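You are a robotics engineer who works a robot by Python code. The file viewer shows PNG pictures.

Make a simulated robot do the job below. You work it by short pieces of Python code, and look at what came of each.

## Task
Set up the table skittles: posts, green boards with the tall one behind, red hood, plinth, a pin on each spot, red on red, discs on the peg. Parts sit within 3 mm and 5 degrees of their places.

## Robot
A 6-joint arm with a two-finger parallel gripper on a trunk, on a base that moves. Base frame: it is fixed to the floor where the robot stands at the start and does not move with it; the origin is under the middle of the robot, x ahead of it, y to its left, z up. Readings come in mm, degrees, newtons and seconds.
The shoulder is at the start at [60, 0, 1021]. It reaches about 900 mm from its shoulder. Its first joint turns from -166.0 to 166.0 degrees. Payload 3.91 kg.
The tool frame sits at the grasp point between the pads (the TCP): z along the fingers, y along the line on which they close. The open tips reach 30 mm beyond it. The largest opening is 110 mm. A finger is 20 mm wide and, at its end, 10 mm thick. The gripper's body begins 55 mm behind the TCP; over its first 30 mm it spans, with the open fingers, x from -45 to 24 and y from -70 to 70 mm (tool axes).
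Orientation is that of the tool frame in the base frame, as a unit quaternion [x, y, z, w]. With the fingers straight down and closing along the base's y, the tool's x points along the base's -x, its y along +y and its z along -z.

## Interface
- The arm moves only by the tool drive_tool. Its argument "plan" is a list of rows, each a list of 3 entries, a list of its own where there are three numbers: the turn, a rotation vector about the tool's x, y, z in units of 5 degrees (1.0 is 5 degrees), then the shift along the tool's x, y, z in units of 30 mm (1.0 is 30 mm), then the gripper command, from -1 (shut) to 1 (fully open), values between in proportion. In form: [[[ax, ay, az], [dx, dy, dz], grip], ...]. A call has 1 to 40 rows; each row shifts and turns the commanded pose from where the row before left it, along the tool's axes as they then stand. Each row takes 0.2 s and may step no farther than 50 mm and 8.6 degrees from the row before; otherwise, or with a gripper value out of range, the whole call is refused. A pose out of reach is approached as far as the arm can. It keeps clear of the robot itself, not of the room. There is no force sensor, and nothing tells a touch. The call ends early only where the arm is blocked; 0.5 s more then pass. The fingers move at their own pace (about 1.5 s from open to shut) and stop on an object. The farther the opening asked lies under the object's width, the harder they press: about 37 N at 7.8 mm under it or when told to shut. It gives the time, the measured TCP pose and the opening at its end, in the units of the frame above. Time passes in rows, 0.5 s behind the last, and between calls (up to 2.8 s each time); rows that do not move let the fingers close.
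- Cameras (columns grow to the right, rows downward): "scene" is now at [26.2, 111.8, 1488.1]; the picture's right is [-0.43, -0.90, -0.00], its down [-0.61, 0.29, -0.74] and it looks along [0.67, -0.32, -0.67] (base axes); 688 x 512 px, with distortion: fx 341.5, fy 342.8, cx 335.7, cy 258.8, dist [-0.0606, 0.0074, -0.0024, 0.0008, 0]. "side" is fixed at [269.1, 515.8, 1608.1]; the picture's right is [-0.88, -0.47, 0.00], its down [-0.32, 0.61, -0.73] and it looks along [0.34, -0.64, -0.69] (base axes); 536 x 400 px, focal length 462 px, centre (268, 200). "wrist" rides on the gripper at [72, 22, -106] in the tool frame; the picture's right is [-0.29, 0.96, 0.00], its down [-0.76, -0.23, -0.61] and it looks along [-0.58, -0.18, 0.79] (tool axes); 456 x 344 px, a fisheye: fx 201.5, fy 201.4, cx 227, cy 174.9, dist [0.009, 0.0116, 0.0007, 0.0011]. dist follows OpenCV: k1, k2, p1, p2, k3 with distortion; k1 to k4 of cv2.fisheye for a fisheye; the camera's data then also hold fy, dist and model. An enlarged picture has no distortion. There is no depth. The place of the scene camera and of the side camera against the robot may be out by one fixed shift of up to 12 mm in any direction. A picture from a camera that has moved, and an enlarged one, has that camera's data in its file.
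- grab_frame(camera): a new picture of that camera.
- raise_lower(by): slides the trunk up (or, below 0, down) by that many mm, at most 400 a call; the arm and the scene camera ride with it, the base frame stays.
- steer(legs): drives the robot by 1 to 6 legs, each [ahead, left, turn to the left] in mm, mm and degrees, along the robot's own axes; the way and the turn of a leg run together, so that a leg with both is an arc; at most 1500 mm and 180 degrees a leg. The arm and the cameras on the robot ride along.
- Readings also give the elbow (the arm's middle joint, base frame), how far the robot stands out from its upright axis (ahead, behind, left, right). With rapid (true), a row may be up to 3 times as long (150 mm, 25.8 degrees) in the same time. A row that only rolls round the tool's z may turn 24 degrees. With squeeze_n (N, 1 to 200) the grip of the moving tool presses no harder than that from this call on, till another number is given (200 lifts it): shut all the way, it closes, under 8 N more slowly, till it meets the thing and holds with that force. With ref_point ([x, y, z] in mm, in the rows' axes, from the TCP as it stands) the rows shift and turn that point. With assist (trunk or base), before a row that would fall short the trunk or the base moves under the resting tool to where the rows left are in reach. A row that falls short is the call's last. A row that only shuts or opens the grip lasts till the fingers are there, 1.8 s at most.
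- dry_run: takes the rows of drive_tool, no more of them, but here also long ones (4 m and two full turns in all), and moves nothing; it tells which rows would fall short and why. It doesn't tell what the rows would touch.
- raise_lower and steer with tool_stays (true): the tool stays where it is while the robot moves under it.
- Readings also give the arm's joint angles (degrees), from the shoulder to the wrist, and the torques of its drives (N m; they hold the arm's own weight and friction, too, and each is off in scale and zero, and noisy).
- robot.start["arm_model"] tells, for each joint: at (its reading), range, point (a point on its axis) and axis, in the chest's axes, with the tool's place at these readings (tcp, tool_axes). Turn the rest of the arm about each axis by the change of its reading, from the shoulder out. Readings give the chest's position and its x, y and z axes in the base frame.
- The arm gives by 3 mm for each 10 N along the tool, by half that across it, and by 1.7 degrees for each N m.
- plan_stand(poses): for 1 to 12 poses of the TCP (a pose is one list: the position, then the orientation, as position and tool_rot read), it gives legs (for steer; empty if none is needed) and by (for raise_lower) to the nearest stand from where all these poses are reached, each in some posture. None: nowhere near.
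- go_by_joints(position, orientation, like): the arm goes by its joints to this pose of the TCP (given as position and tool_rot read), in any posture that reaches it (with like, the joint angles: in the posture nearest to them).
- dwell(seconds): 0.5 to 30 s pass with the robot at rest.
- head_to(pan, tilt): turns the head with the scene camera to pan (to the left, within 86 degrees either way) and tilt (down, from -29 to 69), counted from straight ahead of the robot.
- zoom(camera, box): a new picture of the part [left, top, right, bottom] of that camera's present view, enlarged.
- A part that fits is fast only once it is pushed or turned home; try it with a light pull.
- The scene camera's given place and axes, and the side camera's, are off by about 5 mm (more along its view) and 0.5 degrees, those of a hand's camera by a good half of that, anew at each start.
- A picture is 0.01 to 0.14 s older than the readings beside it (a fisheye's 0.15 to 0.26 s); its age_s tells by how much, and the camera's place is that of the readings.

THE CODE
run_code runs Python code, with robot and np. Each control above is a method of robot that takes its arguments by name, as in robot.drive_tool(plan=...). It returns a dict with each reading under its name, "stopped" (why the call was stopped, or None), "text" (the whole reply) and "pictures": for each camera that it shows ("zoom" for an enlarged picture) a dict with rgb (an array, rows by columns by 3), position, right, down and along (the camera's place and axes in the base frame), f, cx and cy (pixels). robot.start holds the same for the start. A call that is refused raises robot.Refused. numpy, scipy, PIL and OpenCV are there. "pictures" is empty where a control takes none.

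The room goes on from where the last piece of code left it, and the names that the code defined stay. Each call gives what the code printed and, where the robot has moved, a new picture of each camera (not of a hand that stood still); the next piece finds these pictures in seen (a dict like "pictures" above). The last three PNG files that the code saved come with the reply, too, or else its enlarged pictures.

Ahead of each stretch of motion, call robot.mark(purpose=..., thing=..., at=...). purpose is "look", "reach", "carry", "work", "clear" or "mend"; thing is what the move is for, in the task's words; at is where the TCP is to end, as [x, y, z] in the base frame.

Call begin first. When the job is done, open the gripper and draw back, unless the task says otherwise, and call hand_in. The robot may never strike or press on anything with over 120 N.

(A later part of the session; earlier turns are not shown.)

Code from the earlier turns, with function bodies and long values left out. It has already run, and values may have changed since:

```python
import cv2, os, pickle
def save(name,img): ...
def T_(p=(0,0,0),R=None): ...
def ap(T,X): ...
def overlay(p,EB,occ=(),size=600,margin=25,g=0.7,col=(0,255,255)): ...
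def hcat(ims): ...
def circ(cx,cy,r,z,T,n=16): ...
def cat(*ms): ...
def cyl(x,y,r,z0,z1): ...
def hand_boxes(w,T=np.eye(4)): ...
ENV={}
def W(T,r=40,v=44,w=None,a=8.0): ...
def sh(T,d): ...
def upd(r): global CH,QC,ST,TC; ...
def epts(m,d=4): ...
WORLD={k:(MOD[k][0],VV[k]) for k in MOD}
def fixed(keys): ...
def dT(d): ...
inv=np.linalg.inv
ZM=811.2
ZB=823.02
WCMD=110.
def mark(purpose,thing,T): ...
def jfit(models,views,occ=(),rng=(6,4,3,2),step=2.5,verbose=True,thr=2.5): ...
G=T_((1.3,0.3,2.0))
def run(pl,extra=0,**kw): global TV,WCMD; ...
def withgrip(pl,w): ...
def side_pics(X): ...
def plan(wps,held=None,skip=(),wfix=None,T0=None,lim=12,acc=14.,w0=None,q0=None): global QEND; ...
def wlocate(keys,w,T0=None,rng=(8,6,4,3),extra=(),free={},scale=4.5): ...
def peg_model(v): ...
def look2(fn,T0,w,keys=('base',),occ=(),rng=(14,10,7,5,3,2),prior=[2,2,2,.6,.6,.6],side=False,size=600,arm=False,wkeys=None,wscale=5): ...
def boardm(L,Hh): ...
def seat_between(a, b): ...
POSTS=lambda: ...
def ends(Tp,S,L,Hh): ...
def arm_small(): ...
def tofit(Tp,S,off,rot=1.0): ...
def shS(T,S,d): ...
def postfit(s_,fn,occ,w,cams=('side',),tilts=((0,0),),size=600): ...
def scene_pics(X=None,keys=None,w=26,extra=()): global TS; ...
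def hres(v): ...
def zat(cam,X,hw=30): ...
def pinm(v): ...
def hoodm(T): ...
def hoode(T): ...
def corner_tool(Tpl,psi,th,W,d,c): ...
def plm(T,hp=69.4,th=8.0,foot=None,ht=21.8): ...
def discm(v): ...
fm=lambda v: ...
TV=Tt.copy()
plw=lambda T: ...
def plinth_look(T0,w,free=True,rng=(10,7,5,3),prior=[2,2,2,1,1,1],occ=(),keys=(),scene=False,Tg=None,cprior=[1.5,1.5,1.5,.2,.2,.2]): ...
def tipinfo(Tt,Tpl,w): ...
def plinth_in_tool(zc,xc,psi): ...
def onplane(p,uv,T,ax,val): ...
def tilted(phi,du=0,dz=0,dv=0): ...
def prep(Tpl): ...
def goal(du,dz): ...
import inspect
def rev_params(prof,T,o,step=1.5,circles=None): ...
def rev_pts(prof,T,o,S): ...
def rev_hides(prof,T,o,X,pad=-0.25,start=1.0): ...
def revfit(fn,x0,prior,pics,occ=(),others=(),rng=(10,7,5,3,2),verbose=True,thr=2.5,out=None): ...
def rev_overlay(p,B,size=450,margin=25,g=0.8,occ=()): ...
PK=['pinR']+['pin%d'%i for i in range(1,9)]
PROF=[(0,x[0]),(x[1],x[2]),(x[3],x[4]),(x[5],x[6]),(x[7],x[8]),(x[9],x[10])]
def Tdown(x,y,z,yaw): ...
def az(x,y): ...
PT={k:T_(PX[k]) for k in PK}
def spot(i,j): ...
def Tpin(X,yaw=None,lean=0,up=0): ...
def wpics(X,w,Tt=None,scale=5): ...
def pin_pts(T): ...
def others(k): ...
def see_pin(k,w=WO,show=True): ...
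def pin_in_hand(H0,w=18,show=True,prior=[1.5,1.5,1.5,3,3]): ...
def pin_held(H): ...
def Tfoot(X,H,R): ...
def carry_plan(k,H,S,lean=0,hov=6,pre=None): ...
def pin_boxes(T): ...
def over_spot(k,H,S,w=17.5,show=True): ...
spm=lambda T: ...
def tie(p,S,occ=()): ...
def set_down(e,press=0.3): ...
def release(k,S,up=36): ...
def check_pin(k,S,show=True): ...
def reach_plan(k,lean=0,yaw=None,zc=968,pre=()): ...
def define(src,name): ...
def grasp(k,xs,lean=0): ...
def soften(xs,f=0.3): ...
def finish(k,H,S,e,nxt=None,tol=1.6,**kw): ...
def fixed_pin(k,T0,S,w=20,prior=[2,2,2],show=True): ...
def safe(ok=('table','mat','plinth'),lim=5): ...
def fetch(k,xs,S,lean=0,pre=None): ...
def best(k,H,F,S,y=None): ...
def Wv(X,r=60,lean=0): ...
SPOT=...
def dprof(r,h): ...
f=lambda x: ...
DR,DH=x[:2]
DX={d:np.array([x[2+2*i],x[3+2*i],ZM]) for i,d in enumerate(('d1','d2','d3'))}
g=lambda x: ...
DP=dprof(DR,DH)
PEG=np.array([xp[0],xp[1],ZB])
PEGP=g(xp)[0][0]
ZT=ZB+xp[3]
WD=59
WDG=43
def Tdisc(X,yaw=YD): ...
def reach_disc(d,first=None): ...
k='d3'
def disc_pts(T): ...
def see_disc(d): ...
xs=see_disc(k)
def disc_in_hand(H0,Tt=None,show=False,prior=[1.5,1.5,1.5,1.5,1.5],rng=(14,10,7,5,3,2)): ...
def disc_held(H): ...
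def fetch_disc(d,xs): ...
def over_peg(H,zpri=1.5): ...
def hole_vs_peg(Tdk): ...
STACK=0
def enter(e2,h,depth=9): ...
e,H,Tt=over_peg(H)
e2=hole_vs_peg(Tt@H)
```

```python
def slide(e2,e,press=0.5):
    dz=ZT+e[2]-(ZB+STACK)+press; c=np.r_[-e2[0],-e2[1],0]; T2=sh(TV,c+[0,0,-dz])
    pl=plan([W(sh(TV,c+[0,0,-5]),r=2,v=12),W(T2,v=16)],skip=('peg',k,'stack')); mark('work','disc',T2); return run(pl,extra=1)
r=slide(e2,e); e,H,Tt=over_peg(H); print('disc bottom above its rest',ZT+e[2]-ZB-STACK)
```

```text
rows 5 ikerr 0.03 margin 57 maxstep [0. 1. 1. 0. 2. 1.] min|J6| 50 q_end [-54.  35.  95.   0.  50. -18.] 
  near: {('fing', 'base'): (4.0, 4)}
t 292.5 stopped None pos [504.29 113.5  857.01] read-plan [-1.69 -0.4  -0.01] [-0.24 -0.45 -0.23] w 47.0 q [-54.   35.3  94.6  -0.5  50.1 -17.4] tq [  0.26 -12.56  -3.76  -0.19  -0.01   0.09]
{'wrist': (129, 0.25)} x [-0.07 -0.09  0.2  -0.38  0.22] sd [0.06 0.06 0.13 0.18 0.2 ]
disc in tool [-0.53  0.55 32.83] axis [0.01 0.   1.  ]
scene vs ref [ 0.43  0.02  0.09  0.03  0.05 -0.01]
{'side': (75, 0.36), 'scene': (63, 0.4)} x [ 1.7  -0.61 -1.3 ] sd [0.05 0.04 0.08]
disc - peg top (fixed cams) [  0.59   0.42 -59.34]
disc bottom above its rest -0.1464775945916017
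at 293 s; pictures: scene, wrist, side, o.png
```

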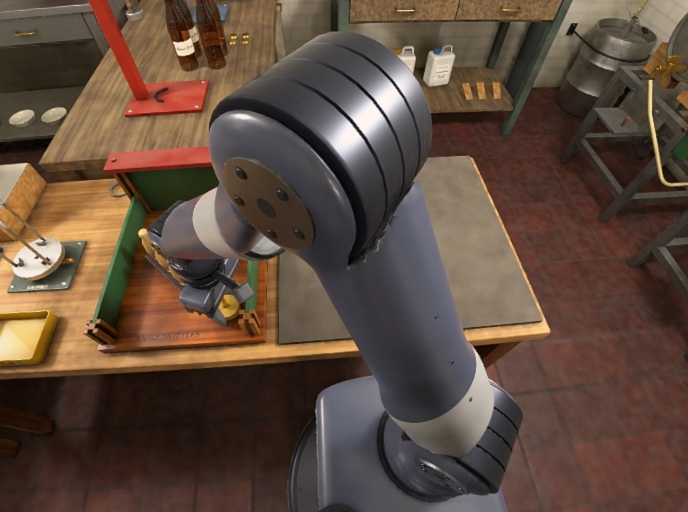

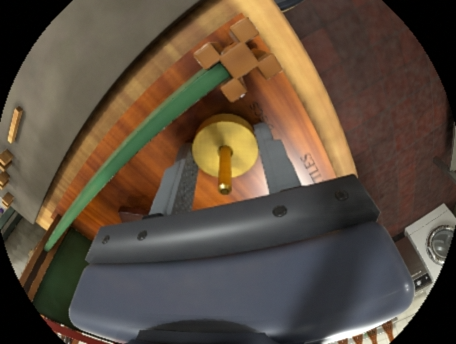

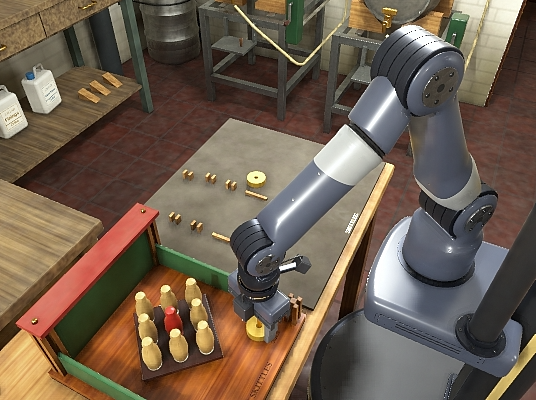

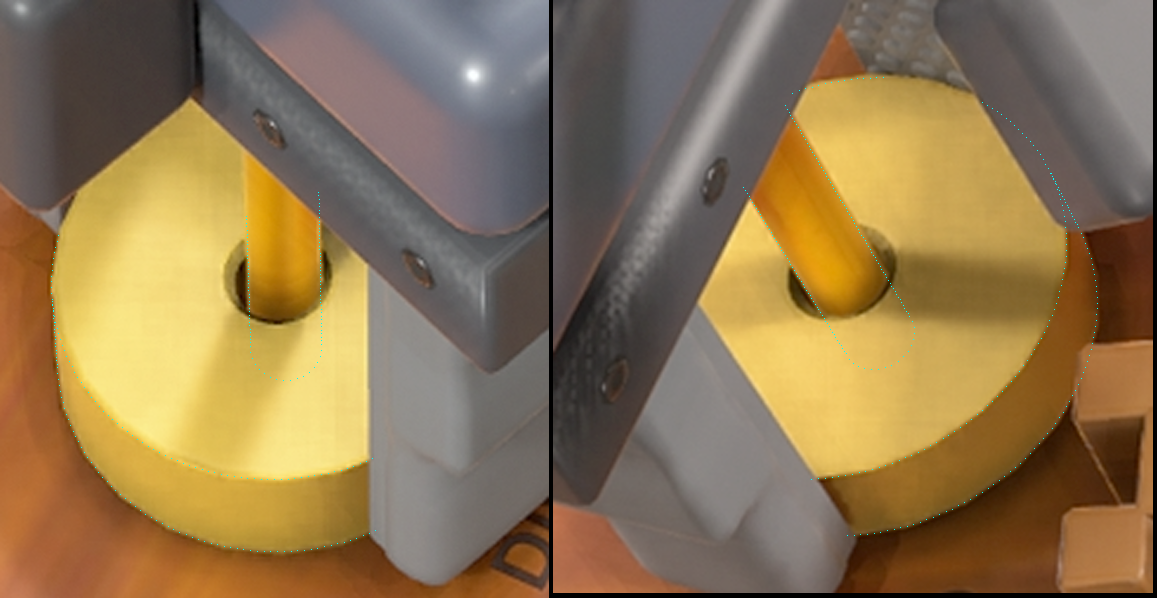

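```python
def let_go_disc(ztop=922):
    global STACK
    T1=TV.copy(); T1[2,3]=ztop; mark('clear','disc',T1); T0,path=plan([W(T1,v=30,w=WD)],skip=(k,'stack'),w0=WD)
    r=run((T0,[(TV.copy(),WD)]+path)); STACK+=DH; ENV.pop(k); ENV['stack']=[cyl(PEG[0],PEG[1],DR,ZB,ZB+STACK)]; return r
def next_disc(d):
    dd=(DX[d]-TV[:3,3])*[1,1,0]; dd/=np.linalg.norm(dd)
    pl,Th=reach_disc(d,[W(sh(TV,dd*22+[0,0,14]),r=18),W(sh(TV,dd*110+[0,0,14]),r=60)]); bad={kk:vv for kk,vv in WORST.items() if vv[0]<8}; assert not bad,bad
    mark('reach','disc',Th); run(pl,extra=2); return see_disc(d)
let_go_disc(); k='d2'; xs=next_disc(k)
```

```text
rows 5 ikerr 0.02 margin 55 maxstep [0. 2. 1. 1. 4. 1.] min|J6| 50 q_end [-54.  29.  91.   0.  60. -18.] 
  near: {('fing', 'base'): (6.6, 0)}
t 294.3 stopped None pos [504.29 113.5  922.  ] read-plan [-0.49  0.1   2.1 ] [-0.24 -0.45 -0.23] w 59.0 q [-54.   28.6  91.1  -0.5  60.3 -17.4] tq [ -0.2  -11.55  -5.05  -0.06   0.01  -0.02]
rows 14 ikerr 0.04 margin 37 maxstep [8. 3. 5. 1. 4. 8.] min|J6| 43 q_end [  9.  22. 115.   0.  43. -80.] 
  near: {('fing', 'd2'): (10.2, 13)}
t 298.2 stopped None pos [ 564.72 -274.55  864.2 ] read-plan [-1.42 -0.05  0.9 ] [-0.12 -0.23 -0.07] w 59.0 q [  8.3  21.4 115.7   0.   42.7 -80. ] tq [-0.43 -7.68 -3.74 -0.09 -0.12  0.07]
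{'wrist': (155, 0.2)} x [ 565.18 -273.08  811.03] sd [0.04 0.05 0.13]
disc seen - known [ 0.46  1.47 -0.17] in tool [-1.54  0.01 53.17]
at 298 s; pictures: scene, wrist, side, o.png
```

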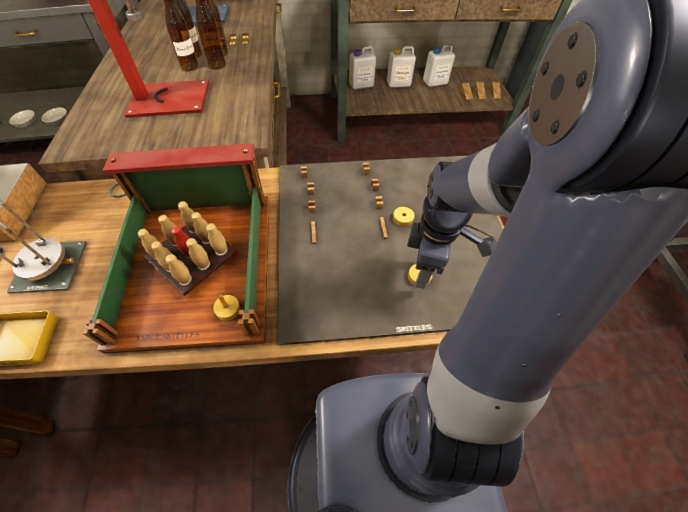

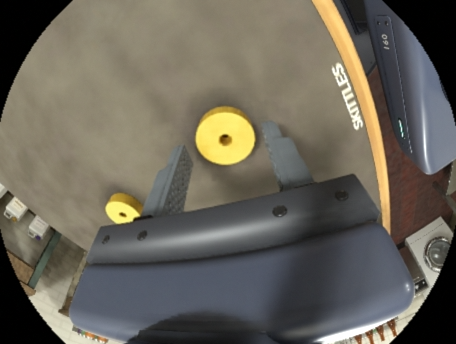

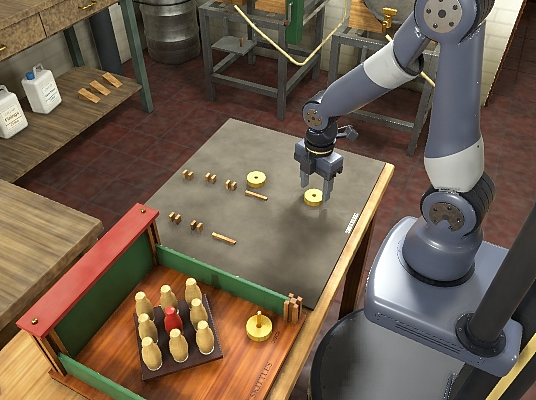

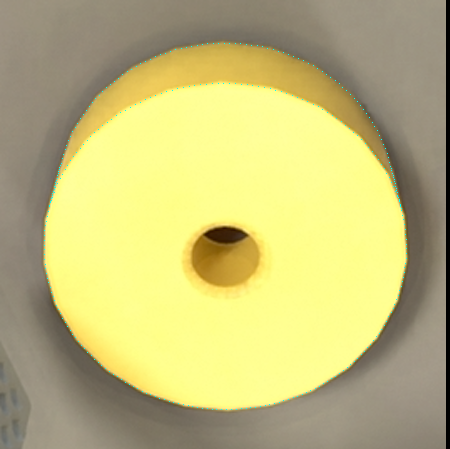

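```python
s_=inspect.getsource(hole_vs_peg)
i0=s_.index("        o={}; s=revfit"); i1=s_.index("        l1=")
s_=s_[:i0]+"        o={'M':[]}; s=[-0.14]\n"+s_[i1:]
define(s_,'hvp2')
H=fetch_disc(k,xs); e,H,Tt=over_peg(H); e2=hole_vs_peg(Tt@H)
```

```text
rows 3 ikerr 0.04 margin 36 maxstep [0. 2. 0. 0. 2. 0.] min|J6| 39 q_end [  8.  25. 116.   0.  39. -80.] 
  near: {('fing', 'mat'): (3.1, 2), ('fing', 'table'): (8.8, 2)}
t 299.8 stopped None pos [ 565.18 -273.08  844.33] read-plan [-0.28 -0.92  1.67] [-0.09 -0.07 -0.07] w 46.9 q [  7.9  24.7 116.2  -0.1  38.9 -79.5] tq [ 0.16 -9.13 -3.55 -0.13  0.01 -0.04]
{'wrist': (136, 0.19)} x [-0.53 -0.36  1.04  0.27  0.09] sd [0.05 0.06 0.13 0.18 0.21]
disc in tool [ 0.48  0.42 32.26] axis [ 0. -0.  1.]
rows 15 ikerr 0.02 margin 36 maxstep [8. 5. 5. 0. 6. 8.] min|J6| 39 q_end [-54.  29.  91.   0.  60. -18.] 
  near: {('fing', 'table'): (11.1, 0), ('fing', 'mat'): (5.4, 0), ('held', 'table'): (8.7, 0), ('held', 'mat'): (3.0, 0), ('held', 'peg'): (7.2, 14)}
t 303.3 stopped None pos [504.75 113.27 920.48] read-plan [-1.95  4.33  1.42] [-0.09 -0.07 -0.07] w 46.9 q [-54.2  29.   90.7  -0.1  60.3 -17.4] tq [  0.   -12.2   -4.99  -0.01  -0.08   0.  ]
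{'wrist': (133, 0.26)} x [-0.07 -0.02  0.2   0.12 -0.02] sd [0.05 0.06 0.13 0.19 0.21]
disc in tool [ 0.5   0.48 32.06] axis [ 0.   -0.01  1.  ]
scene vs ref [ 0.59  0.16  0.03  0.04  0.04 -0.03]
{'side': (75, 0.88), 'scene': (95, 0.6)} x [ 1.27  0.85 -1.67] sd [0.05 0.03 0.07]
disc - peg top (fixed cams) [0.23 3.01 5.25]
side hole lateral 1.50 1.51 peg -0.14 n 0
scene hole lateral 2.36 2.42 peg -0.14 n 0
hole - peg [0.09 3.09]
at 303 s; pictures: scene, wrist, side, o.png, c.png
```

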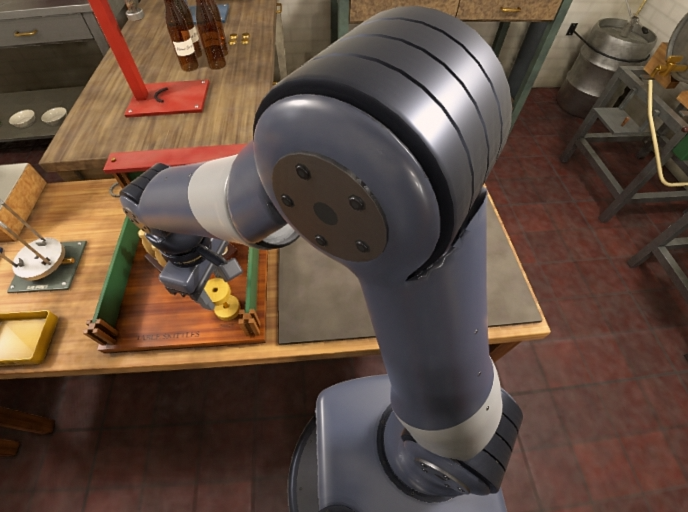

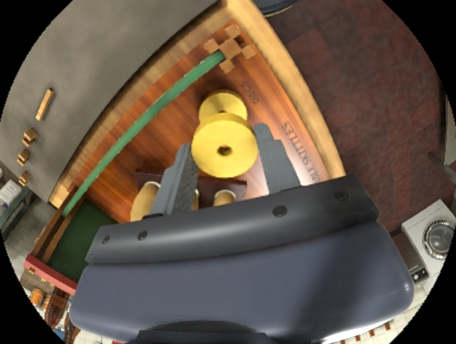

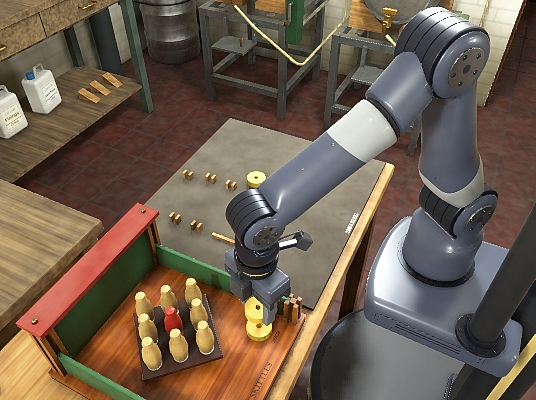

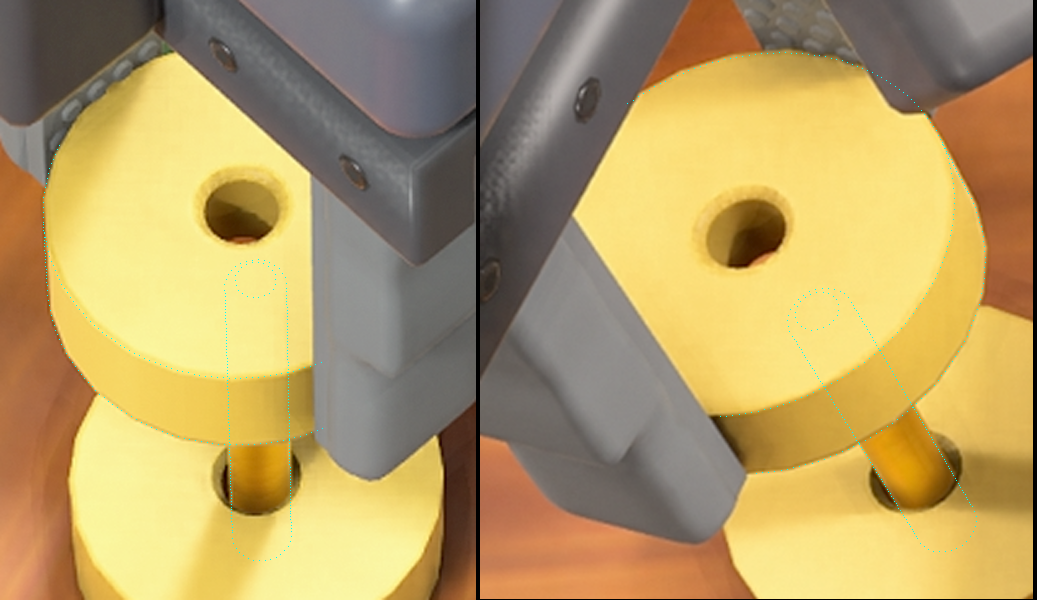

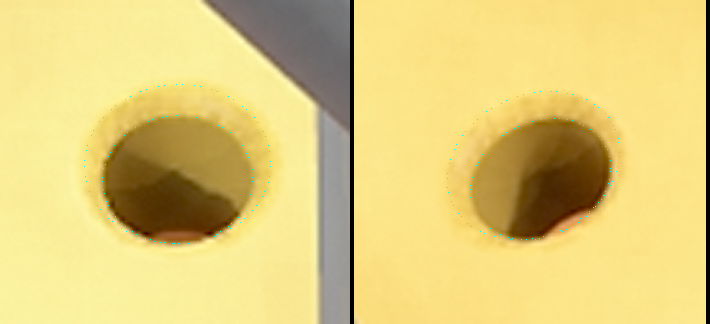

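```python
r=enter(np.array([0.4,2.75]),5.2); e,H,Tt=over_peg(H); e2=hole_vs_peg(Tt@H)
```

```text
t 304.5 stopped None pos [504.35 110.52 906.28] read-plan [-0.25  4.08  2.42] [-0.03 -0.16 -0.07] w 46.9 q [-53.8  29.9  92.3   0.   57.7 -17.9] tq [  1.35 -12.23  -4.24  -0.66   0.3   -0.07]
{'wrist': (132, 0.25)} x [ 0.04 -0.01 -0.09 -0.1   0.04] sd [0.05 0.06 0.13 0.19 0.21]
disc in tool [ 0.52  0.44 32.15] axis [ 0. -0.  1.]
scene vs ref [ 0.55  0.08  0.04  0.04  0.03 -0.04]
{'side': (76, 0.83), 'scene': (94, 0.64)} x [ 0.9  0.2 -1.5] sd [0.06 0.04 0.08]
disc - peg top (fixed cams) [ 0.34 -0.54 -8.38]
side hole lateral -0.15 -0.25 peg -0.14 n 0
scene hole lateral -0.95 -0.82 peg -0.14 n 0
hole - peg [ 0.33 -0.68]
at 304 s; pictures: scene, wrist, side, o.png, c.png
```

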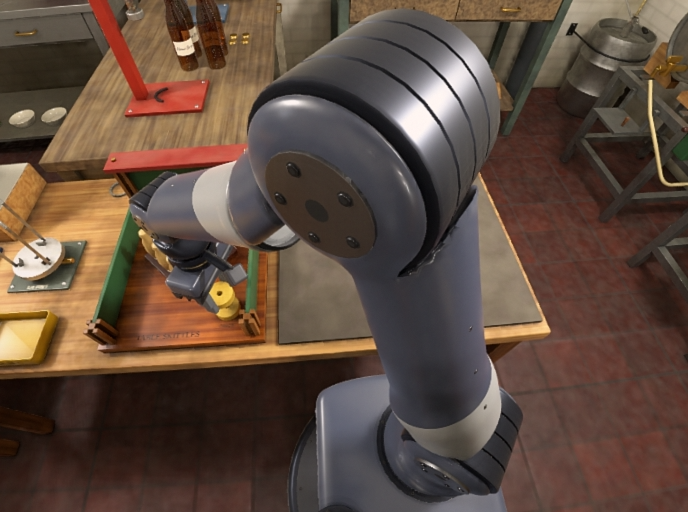

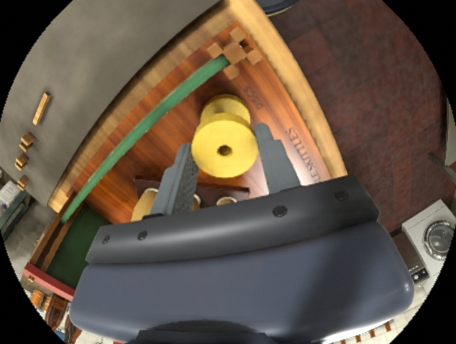

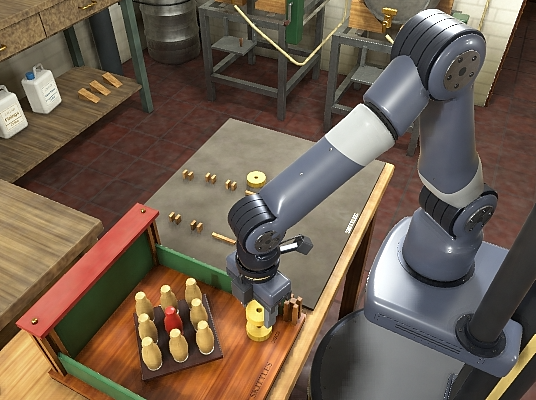

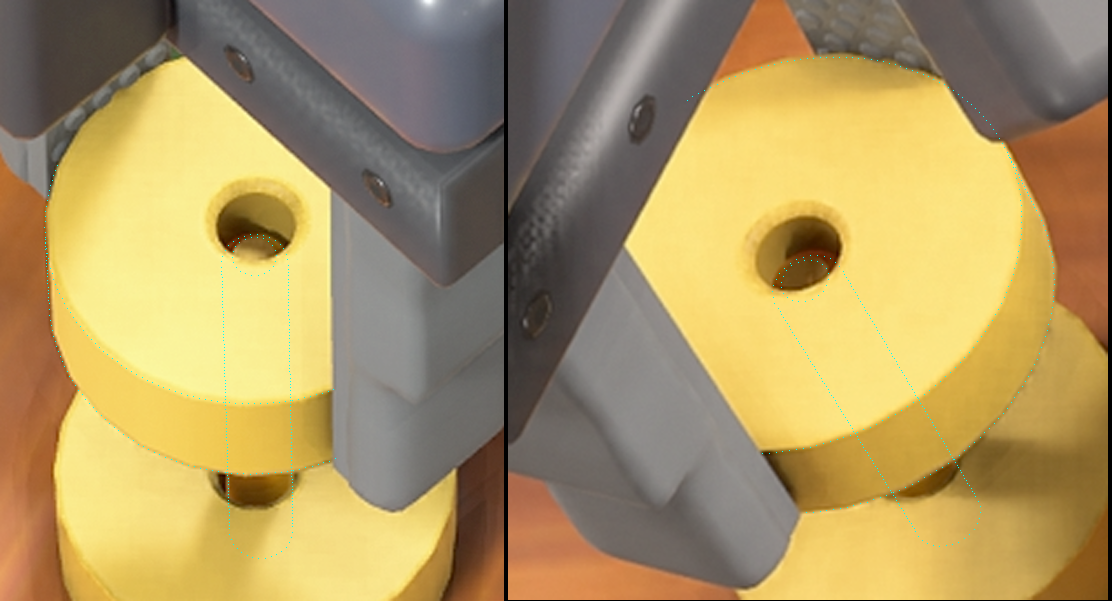

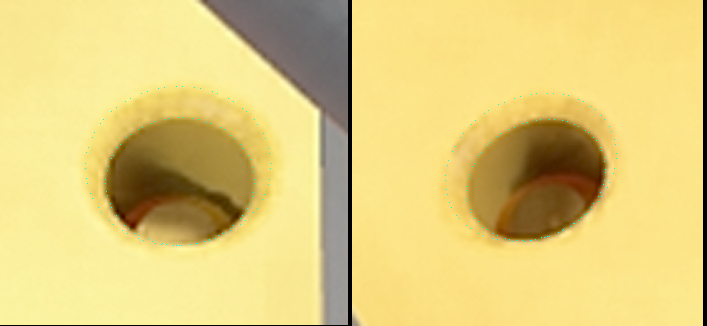

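```python
r=slide(np.array([0.6,-1.1]),e); e,H,Tt=over_peg(H); gap=ZT+e[2]-ZB-STACK; print('disc bottom above its rest',gap)
if abs(gap)<1.5:
    let_go_disc(); k='d1'; xs=next_disc(k)
```

```text
rows 4 ikerr 0.01 margin 57 maxstep [0. 1. 1. 0. 2. 1.] min|J6| 52 q_end [-53.  34.  94.   0.  52. -18.] 
  near: {}
t 305.6 stopped None pos [503.75 111.62 869.48] read-plan [-1.35  1.98  2.82] [-0.03 -0.16 -0.07] w 46.9 q [-53.9  33.7  94.1  -0.1  52.2 -17.7] tq [  0.63 -11.99  -3.99  -0.04   0.14  -0.05]
{'wrist': (127, 0.34)} x [-0.02  0.06 -0.03 -0.32  0.07] sd [0.07 0.07 0.15 0.19 0.21]
disc in tool [ 0.51  0.47 32.18] axis [0. 0. 1.]
scene vs ref [ 0.42 -0.04  0.1   0.03  0.05 -0.01]
{'side': (73, 0.52), 'scene': (77, 0.7)} x [ 1.38  0.37 -0.98] sd [0.06 0.04 0.09]
disc - peg top (fixed cams) [ -0.35  -0.29 -44.48]
disc bottom above its rest 0.19577095551951373
rows 4 ikerr 0.01 margin 55 maxstep [0. 2. 1. 0. 3. 1.] min|J6| 52 q_end [-53.  29.  92.   0.  60. -18.] 
  near: {}
t 307.1 stopped None pos [503.75 111.62 922.  ] read-plan [-1.25  2.68  1.1 ] [-0.09 -0.07 -0.07] w 59.0 q [-54.   28.4  91.2  -0.1  60.3 -17.6] tq [  0.06 -10.98  -4.93  -0.14   0.02   0.14]
rows 15 ikerr 0.01 margin 54 maxstep [6. 3. 4. 0. 2. 6.] min|J6| 55 q_end [  5.  40.  84.   0.  55. -76.] 
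  near: {('fing', 'd1'): (10.2, 14)}
t 310.6 stopped None pos [ 723.87 -265.94  864.2 ] read-plan [0.43 1.34 2.6 ] [-0.09 -0.07 -0.07] w 59.0 q [  4.4  39.9  84.3  -0.1  55.7 -76. ] tq [ -0.2  -14.19  -3.77  -0.12  -0.09   0.04]
{'wrist': (156, 0.2)} x [ 722.07 -265.44  810.13] sd [0.04 0.05 0.13]
disc seen - known [-1.8   0.51 -1.07] in tool [ 0.07  1.87 54.07]
at 311 s; pictures: scene, wrist, side, o.png
```

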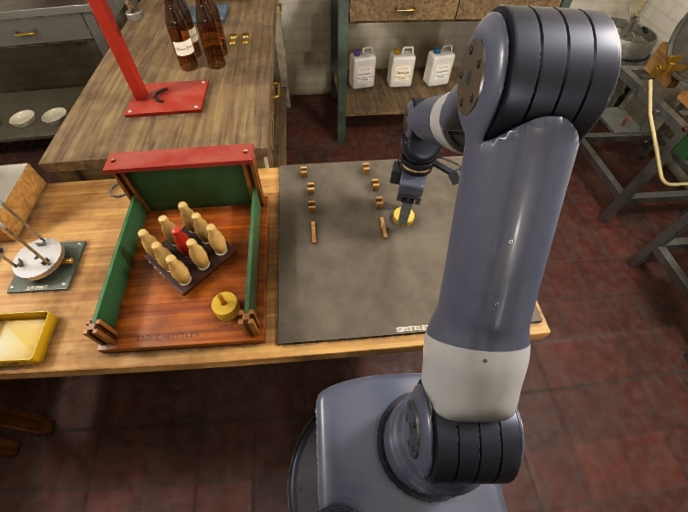

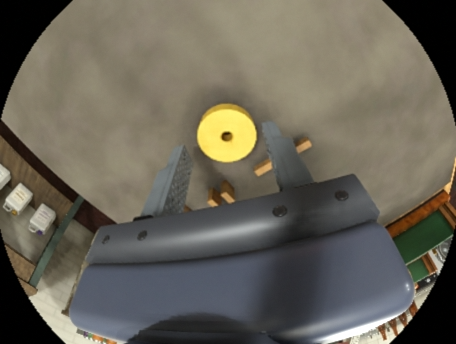

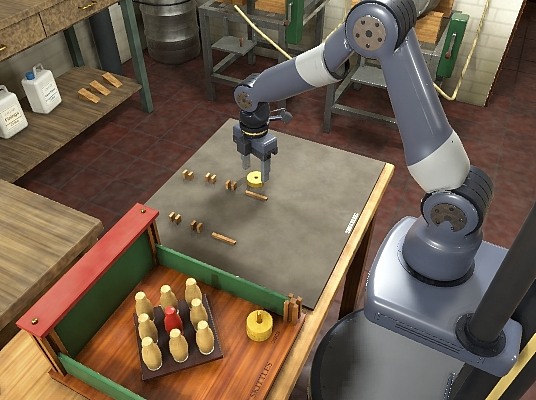

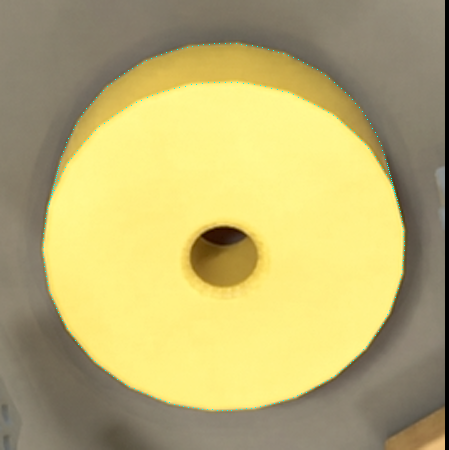

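```python
H=fetch_disc(k,xs); e,H,Tt=over_peg(H); e2=hole_vs_peg(Tt@H)
```

```text
rows 3 ikerr 0.05 margin 59 maxstep [0. 1. 1. 0. 1. 0.] min|J6| 52 q_end [  4.  42.  86.   0.  52. -76.] 
  near: {('fing', 'mat'): (2.2, 2), ('fing', 'table'): (7.9, 2)}
t 312.3 stopped None pos [ 722.07 -265.44  843.43] read-plan [0.13 0.34 3.87] [-0.14 -0.39 -0.14] w 47.1 q [  4.4  41.6  85.8  -0.1  52.3 -76. ] tq [  0.61 -13.82  -3.55  -0.37  -0.13   0.06]
{'wrist': (135, 0.27)} x [-0.5  -0.06 -0.48  0.28  0.3 ] sd [0.05 0.06 0.13 0.19 0.21]
disc in tool [ 0.19  0.5  33.78] axis [ 0.01 -0.    1.  ]
rows 16 ikerr 0.02 margin 51 maxstep [6. 4. 3. 0. 4. 6.] min|J6| 52 q_end [-54.  29.  91.  -0.  60. -18.] 
  near: {('fing', 'mat'): (6.9, 0), ('held', 'table'): (8.7, 0), ('held', 'mat'): (3.0, 0), ('held', 'peg'): (7.2, 15)}
t 316.0 stopped None pos [504.74 112.97 921.99] read-plan [-2.74  2.93  1.21] [-0.3  -0.36 -0.14] w 47.1 q [-54.4  28.5  91.3  -0.5  60.1 -17.1] tq [  0.42 -12.07  -5.21  -0.07   0.04  -0.1 ]
{'wrist': (133, 0.28)} x [-0.02 -0.03  0.1   0.06  0.02] sd [0.05 0.06 0.13 0.2  0.21]
disc in tool [ 0.22  0.52 33.69] axis [ 0.01 -0.01  1.  ]
scene vs ref [ 0.63  0.13 -0.01  0.05  0.04 -0.03]
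{'side': (76, 0.8), 'scene': (98, 0.59)} x [-0.06 -0.19 -2.2 ] sd [0.05 0.03 0.07]
disc - peg top (fixed cams) [-1.45  1.25  4.5 ]
side hole lateral -0.91 -0.92 peg -0.14 n 0
scene hole lateral 1.74 1.79 peg -0.14 n 0
hole - peg [-1.6   1.22]
at 316 s; pictures: scene, wrist, side, o.png, c.png
```

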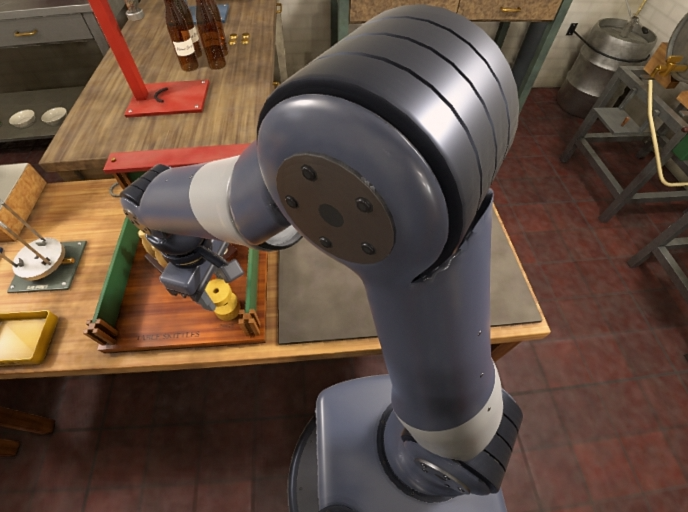

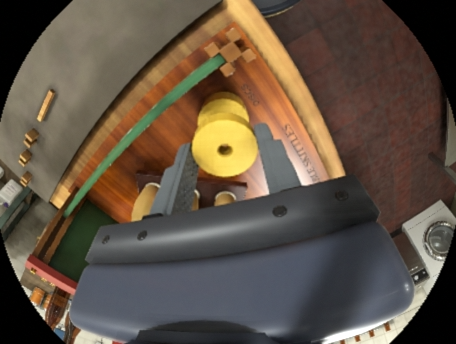

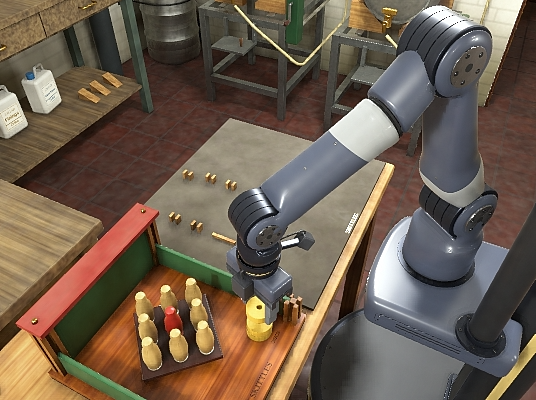

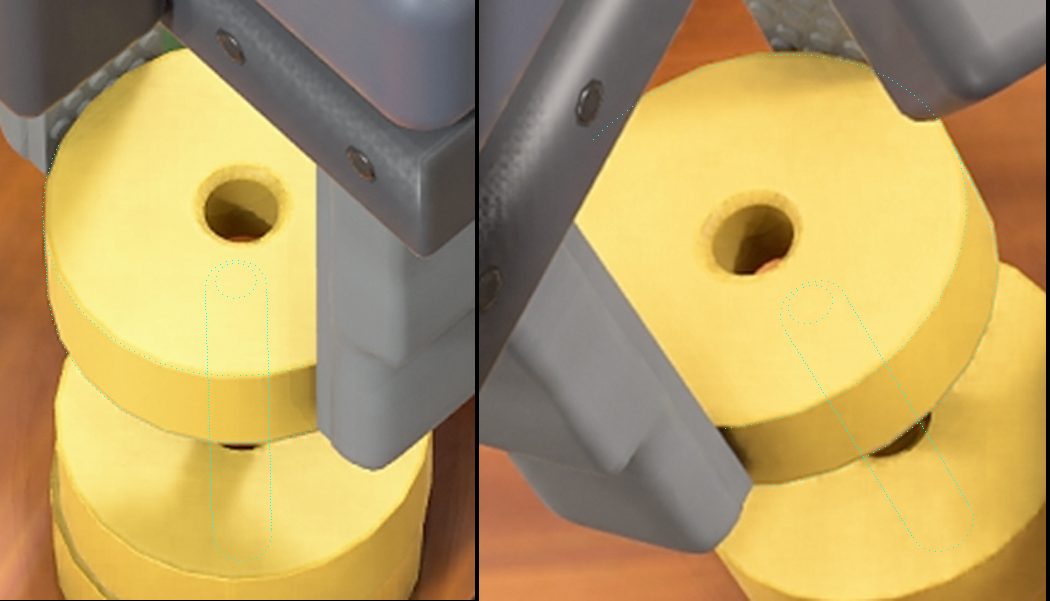

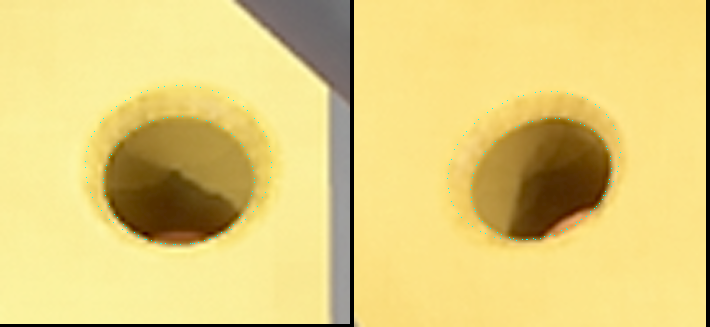

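```python
r=enter(np.array([-0.85,0.55]),4.5); e,H,Tt=over_peg(H); e2=hole_vs_peg(Tt@H)
if e[2]<-6.5 and np.hypot(*e2)<1.3:
    r=slide(e2*.7,e); e,H,Tt=over_peg(H); gap=ZT+e[2]-ZB-STACK; print('disc bottom above its rest',gap)
```

```text
t 317.1 stopped None pos [505.59 112.42 908.49] read-plan [-3.69  1.38  1.21] [-0.49 -0.5  -0.07] w 47.1 q [-54.3  30.   91.9  -0.7  58.2 -17. ] tq [ -1.85 -11.64  -4.28   0.67  -0.42   0.05]
{'wrist': (135, 0.26)} x [ 0.09  0.03 -0.22 -0.14  0.03] sd [0.06 0.06 0.13 0.19 0.21]
disc in tool [ 0.18  0.44 33.9 ] axis [ 0.01 -0.    1.  ]
scene vs ref [ 0.67  0.01  0.01  0.05  0.06 -0.01]
{'side': (76, 0.7), 'scene': (91, 0.61)} x [ 0.95  0.75 -1.5 ] sd [0.05 0.04 0.07]
disc - peg top (fixed cams) [ 0.02  0.88 -8.52]
side hole lateral 0.26 0.24 peg -0.14 n 0
scene hole lateral 0.57 0.68 peg -0.14 n 0
hole - peg [-0.06  0.88]
rows 3 ikerr 0.05 margin 57 maxstep [1. 1. 1. 1. 2. 1.] min|J6| 54 q_end [-53.  32.  93.   0.  54. -18.] 
  near: {}
t 318.0 stopped None pos [505.63 111.81 886.35] read-plan [-3.53  1.19  2.15] [-0.3  -0.36 -0.14] w 47.1 q [-54.   32.   93.2  -0.5  54.8 -17.3] tq [-0.53 -9.92 -4.19  0.05 -0.42  0.09]
{'wrist': (134, 0.31)} x [-0.08 -0.02  0.2  -0.29  0.07] sd [0.06 0.06 0.13 0.18 0.2 ]
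disc in tool [ 0.26  0.51 33.7 ] axis [0.01 0.   1.  ]
scene vs ref [ 0.61  0.12 -0.06  0.04  0.03 -0.02]
{'side': (72, 0.45), 'scene': (86, 0.51)} x [ 1.16  0.57 -0.97] sd [0.05 0.03 0.08]
disc - peg top (fixed cams) [  0.26  -0.05 -29.45]
disc bottom above its rest 0.7075855703564429
at 318 s; pictures: scene, wrist, side, c.png, o.png
```

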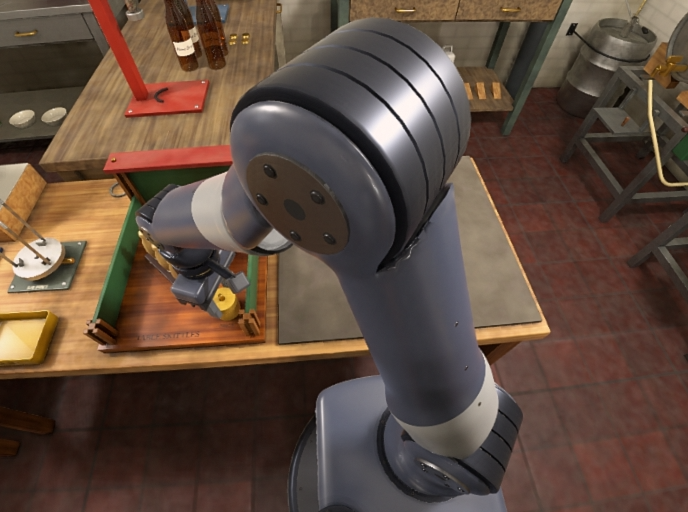

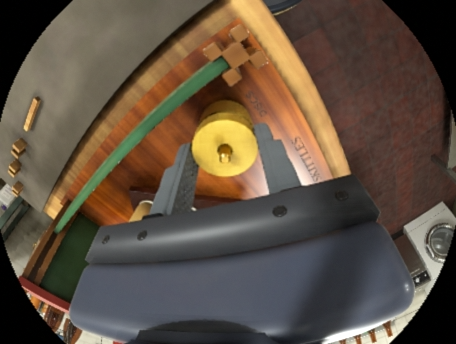

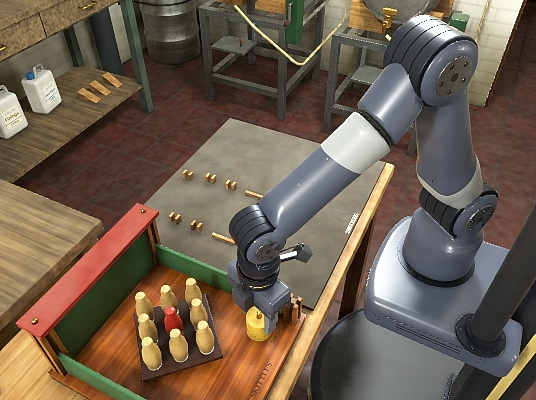

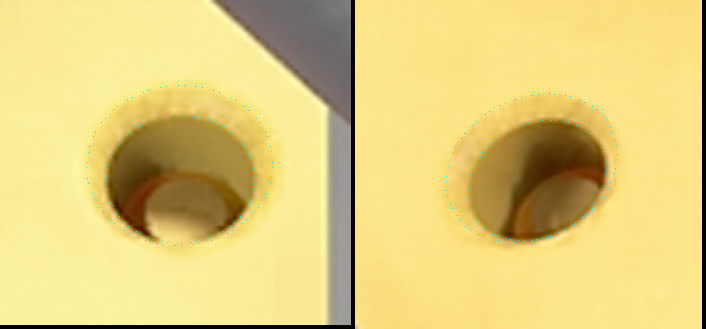

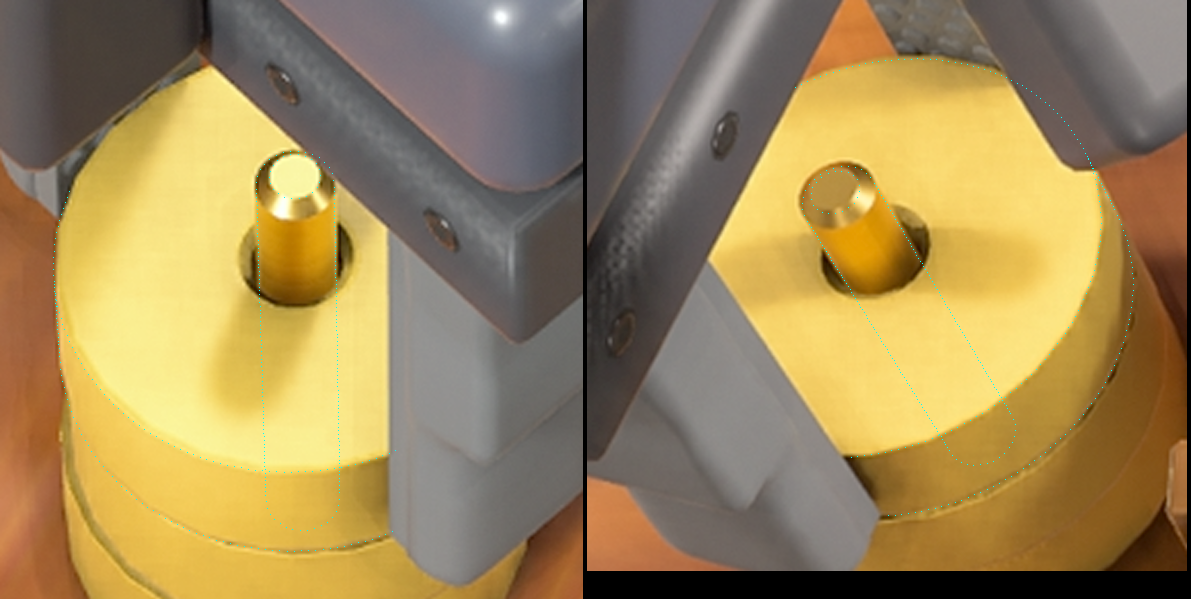

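```python
T1=TV.copy(); T1[2,3]=985; T2=Tdown(540,-210,1010,40)
T0,path=plan([W(T1,r=45,v=32,w=WD),W(T2,w=100)],skip=(k,'stack'),w0=WD)
bad={kk:vv for kk,vv in WORST.items() if vv[0]<8}; assert not bad,bad
mark('clear','disc',T2); r=run((T0,[(TV.copy(),WD)]+path),extra=1); STACK+=DH; ENV.pop(k); ENV['stack']=[cyl(PEG[0],PEG[1],DR,ZB,ZB+STACK)]
pa=zat('side',[620,200,860],135); pb=zat('scene',[620,200,870],140)
save('o.png',hcat([cv2.resize(p['rgb'],None,fx=1.5,fy=1.5,interpolation=cv2.INTER_CUBIC) for p in (pa,pb)]))
```

```text
rows 13 ikerr 0.03 margin 44 maxstep [8. 5. 5. 1. 5. 4.] min|J6| 55 q_end [ -4.   1. 107.   0.  71. -36.] 
  near: {}
t 321.5 stopped None pos [ 540. -210. 1010.] read-plan [-5.7  3.3  1.6] [ 0.25 -0.03 -0.01] w 99.4 q [ -4.3   0.3 108.1   0.3  71.5 -35.5] tq [-0.1  -4.74 -5.79 -0.19  0.    0.1 ]
at 322 s; pictures: scene, wrist, side, o.png
```

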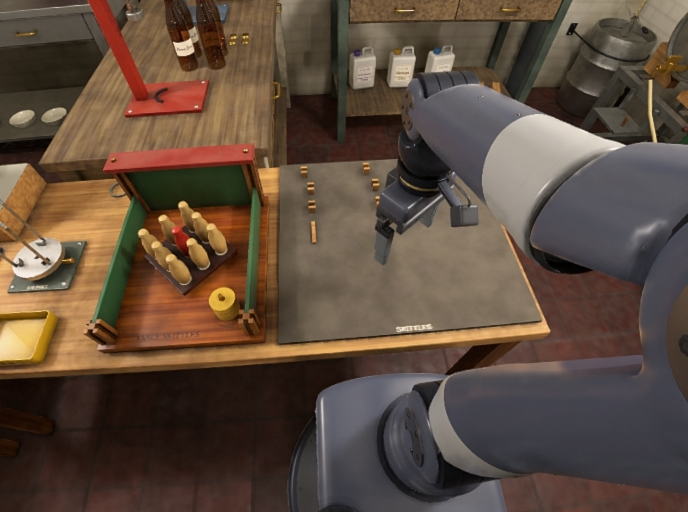

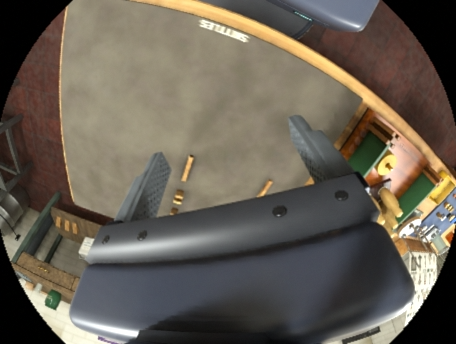

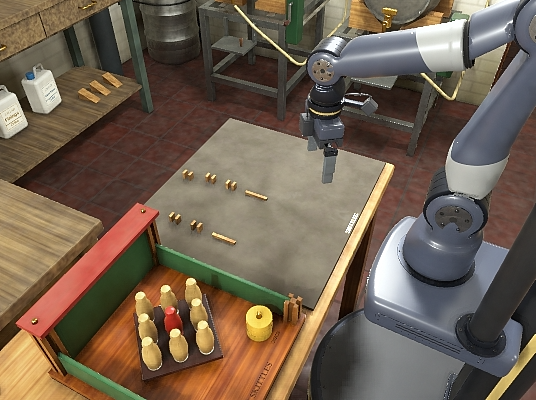

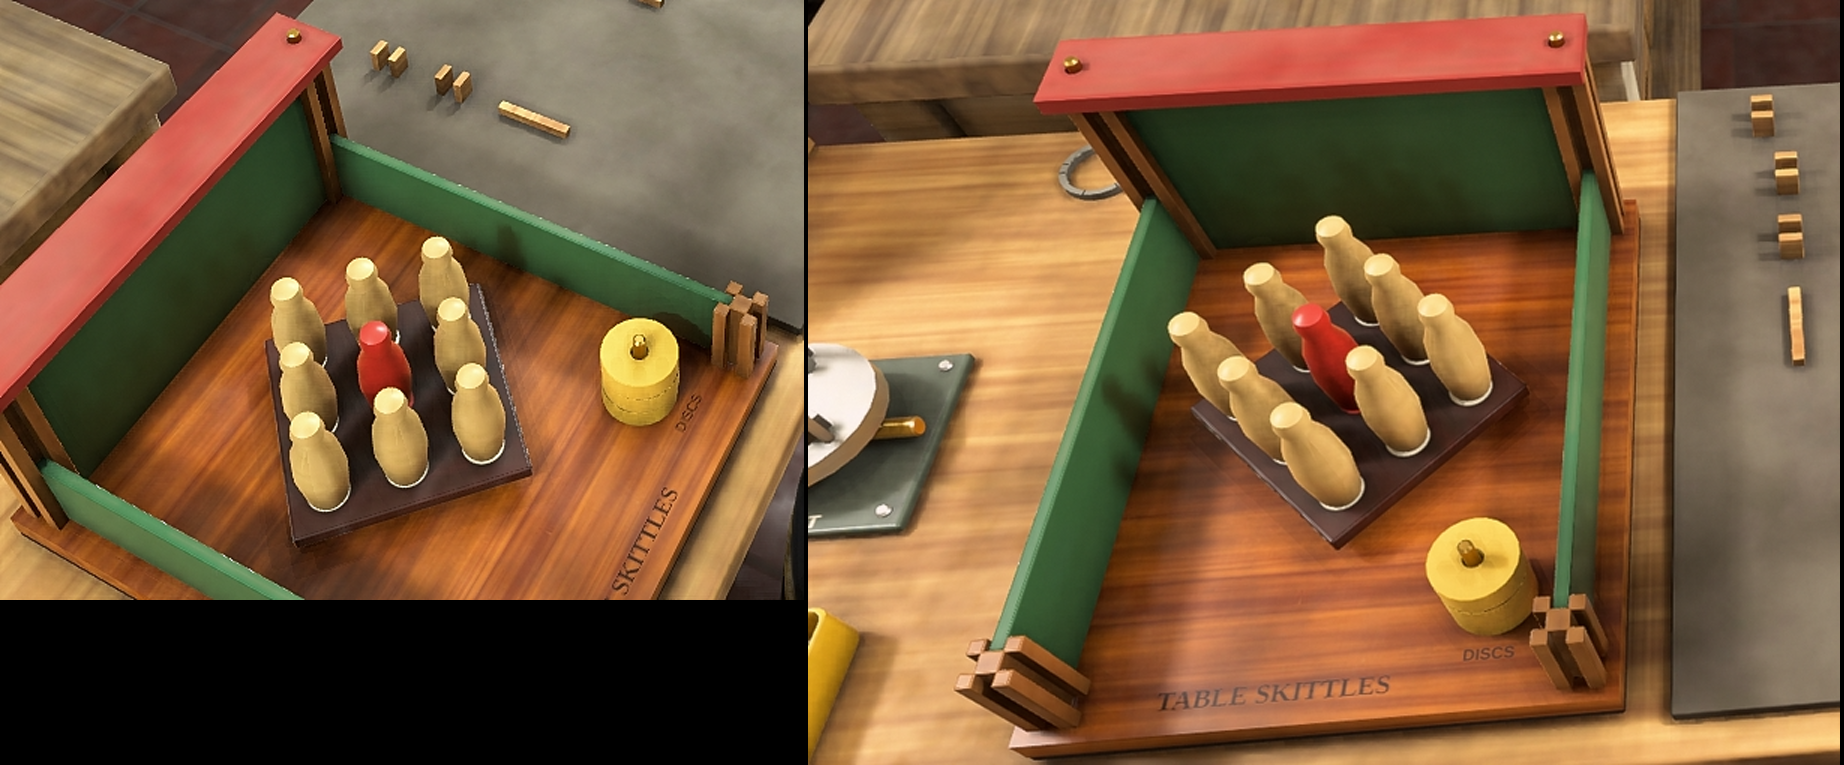

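```python
WCMD=100; stack=[cyl(PEG[0],PEG[1],DR+1,ZB,ZB+STACK)]
_=scene_pics(None,w=100,extra=stack)
for kk,ij in SPOT.items():
    Sx=spot(*ij); X=Sx+[0,0,38]; pa=dict(zat('side',X,32),cam='side',zmin=8,occ=ENV['hood']); pb=dict(zat('scene',X,45),cam='scene',zmin=8)
    f=lambda x:[(PROF,T_(Sx)@dT(np.r_[x,0]))]; x=revfit(f,np.zeros(5),[2,2,1,1,1],[pa,pb],others=others(kk),rng=(14,10,7,5,3),verbose=False)
    a=revfit(lambda x:[(PROF,T_(Sx+[x[0],x[1],0]))],[0,0],[2,2],[pa],others=others(kk),rng=(14,10,7,5,3),verbose=False)
    print(kk,ij,'both: off',x[:3],'|%.1f|'%np.hypot(*x[:2]),'tilt',x[3:],' side only |%.1f|'%np.hypot(*a))
X=PEG+[0,0,25]; pa=dict(zat('side',X,32),cam='side'); pb=dict(zat('scene',X,45),cam='scene',occ=POSTS())
top=T_(PEG+[0,0,2*DH]); f=lambda x:[(DP,top@dT(np.r_[x,0]))]; x=revfit(f,np.zeros(5),[1,1,1,1,1],[dict(pa,zmin=5),dict(pb,zmin=5)],rng=(10,7,5,3))
save('c.png',hcat([rev_overlay(p,f(x),size=600,margin=130) for p in (pa,pb)]))
oc=sum([pin_boxes(PT[j]) for j in PK],[])+stack+POSTS()
keys=['hood','b1','b2','b3','plinth']; X=epts(cat(*[WORLD[q][0](WORLD[q][1]) for q in keys]),10)
ms=fixed(['base'])
for q in keys:
    fn,v0=WORLD[q][0],WORLD[q][1]; ms[q]=(fn,v0,np.array([1,1,1,.5,.5,.5]) if len(v0)==6 else np.zeros(len(v0))); print(q,'before',np.array(v0))
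V_,_=jfit(ms,{'side':(side_pics(X),None),'scene':(scene_pics(X,w=100,extra=stack),None)},oc,rng=(7,5,3,2))
```

```text
scene vs ref [-0.22  0.28  0.12  0.07  0.09 -0.05]
pin4 (1, 1) both: off [-0.74  0.61  0.7 ] |1.0| tilt [0.02 0.13]  side only |0.4|
pin8 (1, 0) both: off [-0.91  0.18  0.75] |0.9| tilt [-0.06  0.15]  side only |0.3|
pin7 (1, -1) both: off [-0.71 -0.57  0.81] |0.9| tilt [-0.03  0.07]  side only |0.9|
pin6 (0, 1) both: off [-0.52  0.54  0.83] |0.7| tilt [-0.    0.07]  side only |0.2|
pinR (0, 0) both: off [-0.15  0.96  0.83] |1.0| tilt [-0.03  0.08]  side only |0.7|
pin1 (0, -1) both: off [0.54 0.35 0.9 ] |0.6| tilt [-0.   -0.05]  side only |0.9|
pin5 (-1, 1) both: off [-0.24 -0.    0.97] |0.2| tilt [-0.04  0.11]  side only |0.5|
pin2 (-1, 0) both: off [ 0.82 -0.03  1.  ] |0.8| tilt [-0.09  0.07]  side only |1.4|
pin3 (-1, -1) both: off [ 1.19 -0.4   1.01] |1.3| tilt [-0.12  0.05]  side only |1.9|
{'side': (112, 0.48), 'scene': (112, 0.59)} x [ 0.12  0.05  1.44 -0.69 -0.03] sd [0.05 0.05 0.06 0.16 0.18]
hood before [0.]
b1 before [612.25 337.19 823.02  91.82   7.39 305.11  57.03]
b2 before [620.63  67.3  823.02  91.85   7.44 305.11  56.97]
b3 before [775.81 207.57 823.02   1.99   7.49 255.6  136.91]
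plinth before [0. 0. 0. 0. 0. 0.]
scene vs ref [-0.36  0.23  0.1   0.07  0.1  -0.05]
Traceback (most recent call last):
  File "code160", line 16, in <module>
    V_,_=jfit(ms,{'side':(side_pics(X),None),'scene':(scene_pics(X,w=100,extra=stack),None)},oc,rng=(7,5,3,2))
         ~~~~^^^^^^^^^^^^^^^^^^^^^^^^^^^^^^^^^^^^^^^^^^^^^^^^^^^^^^^^^^^^^^^^^^^^^^^^^^^^^^^^^^^^^^^^^^^^^^^^^
  File "code28", line 21, in jfit
    m=measure(q,*XD[k],allB+list(vw[2] if len(vw)>2 else []),R_*p.get('rs',1),thr)
  File "code23", line 6, in measure
    if len(i): i=i[~hidden(o,X[i],occ)]
                    ~~~~~~^^^^^^^^^^^^
  File "code15", line 24, in hidden
    for T,h in boxes:
        ^^^
ValueError: too many values to unpack (expected 2)
at 322 s; pictures: c.png
```

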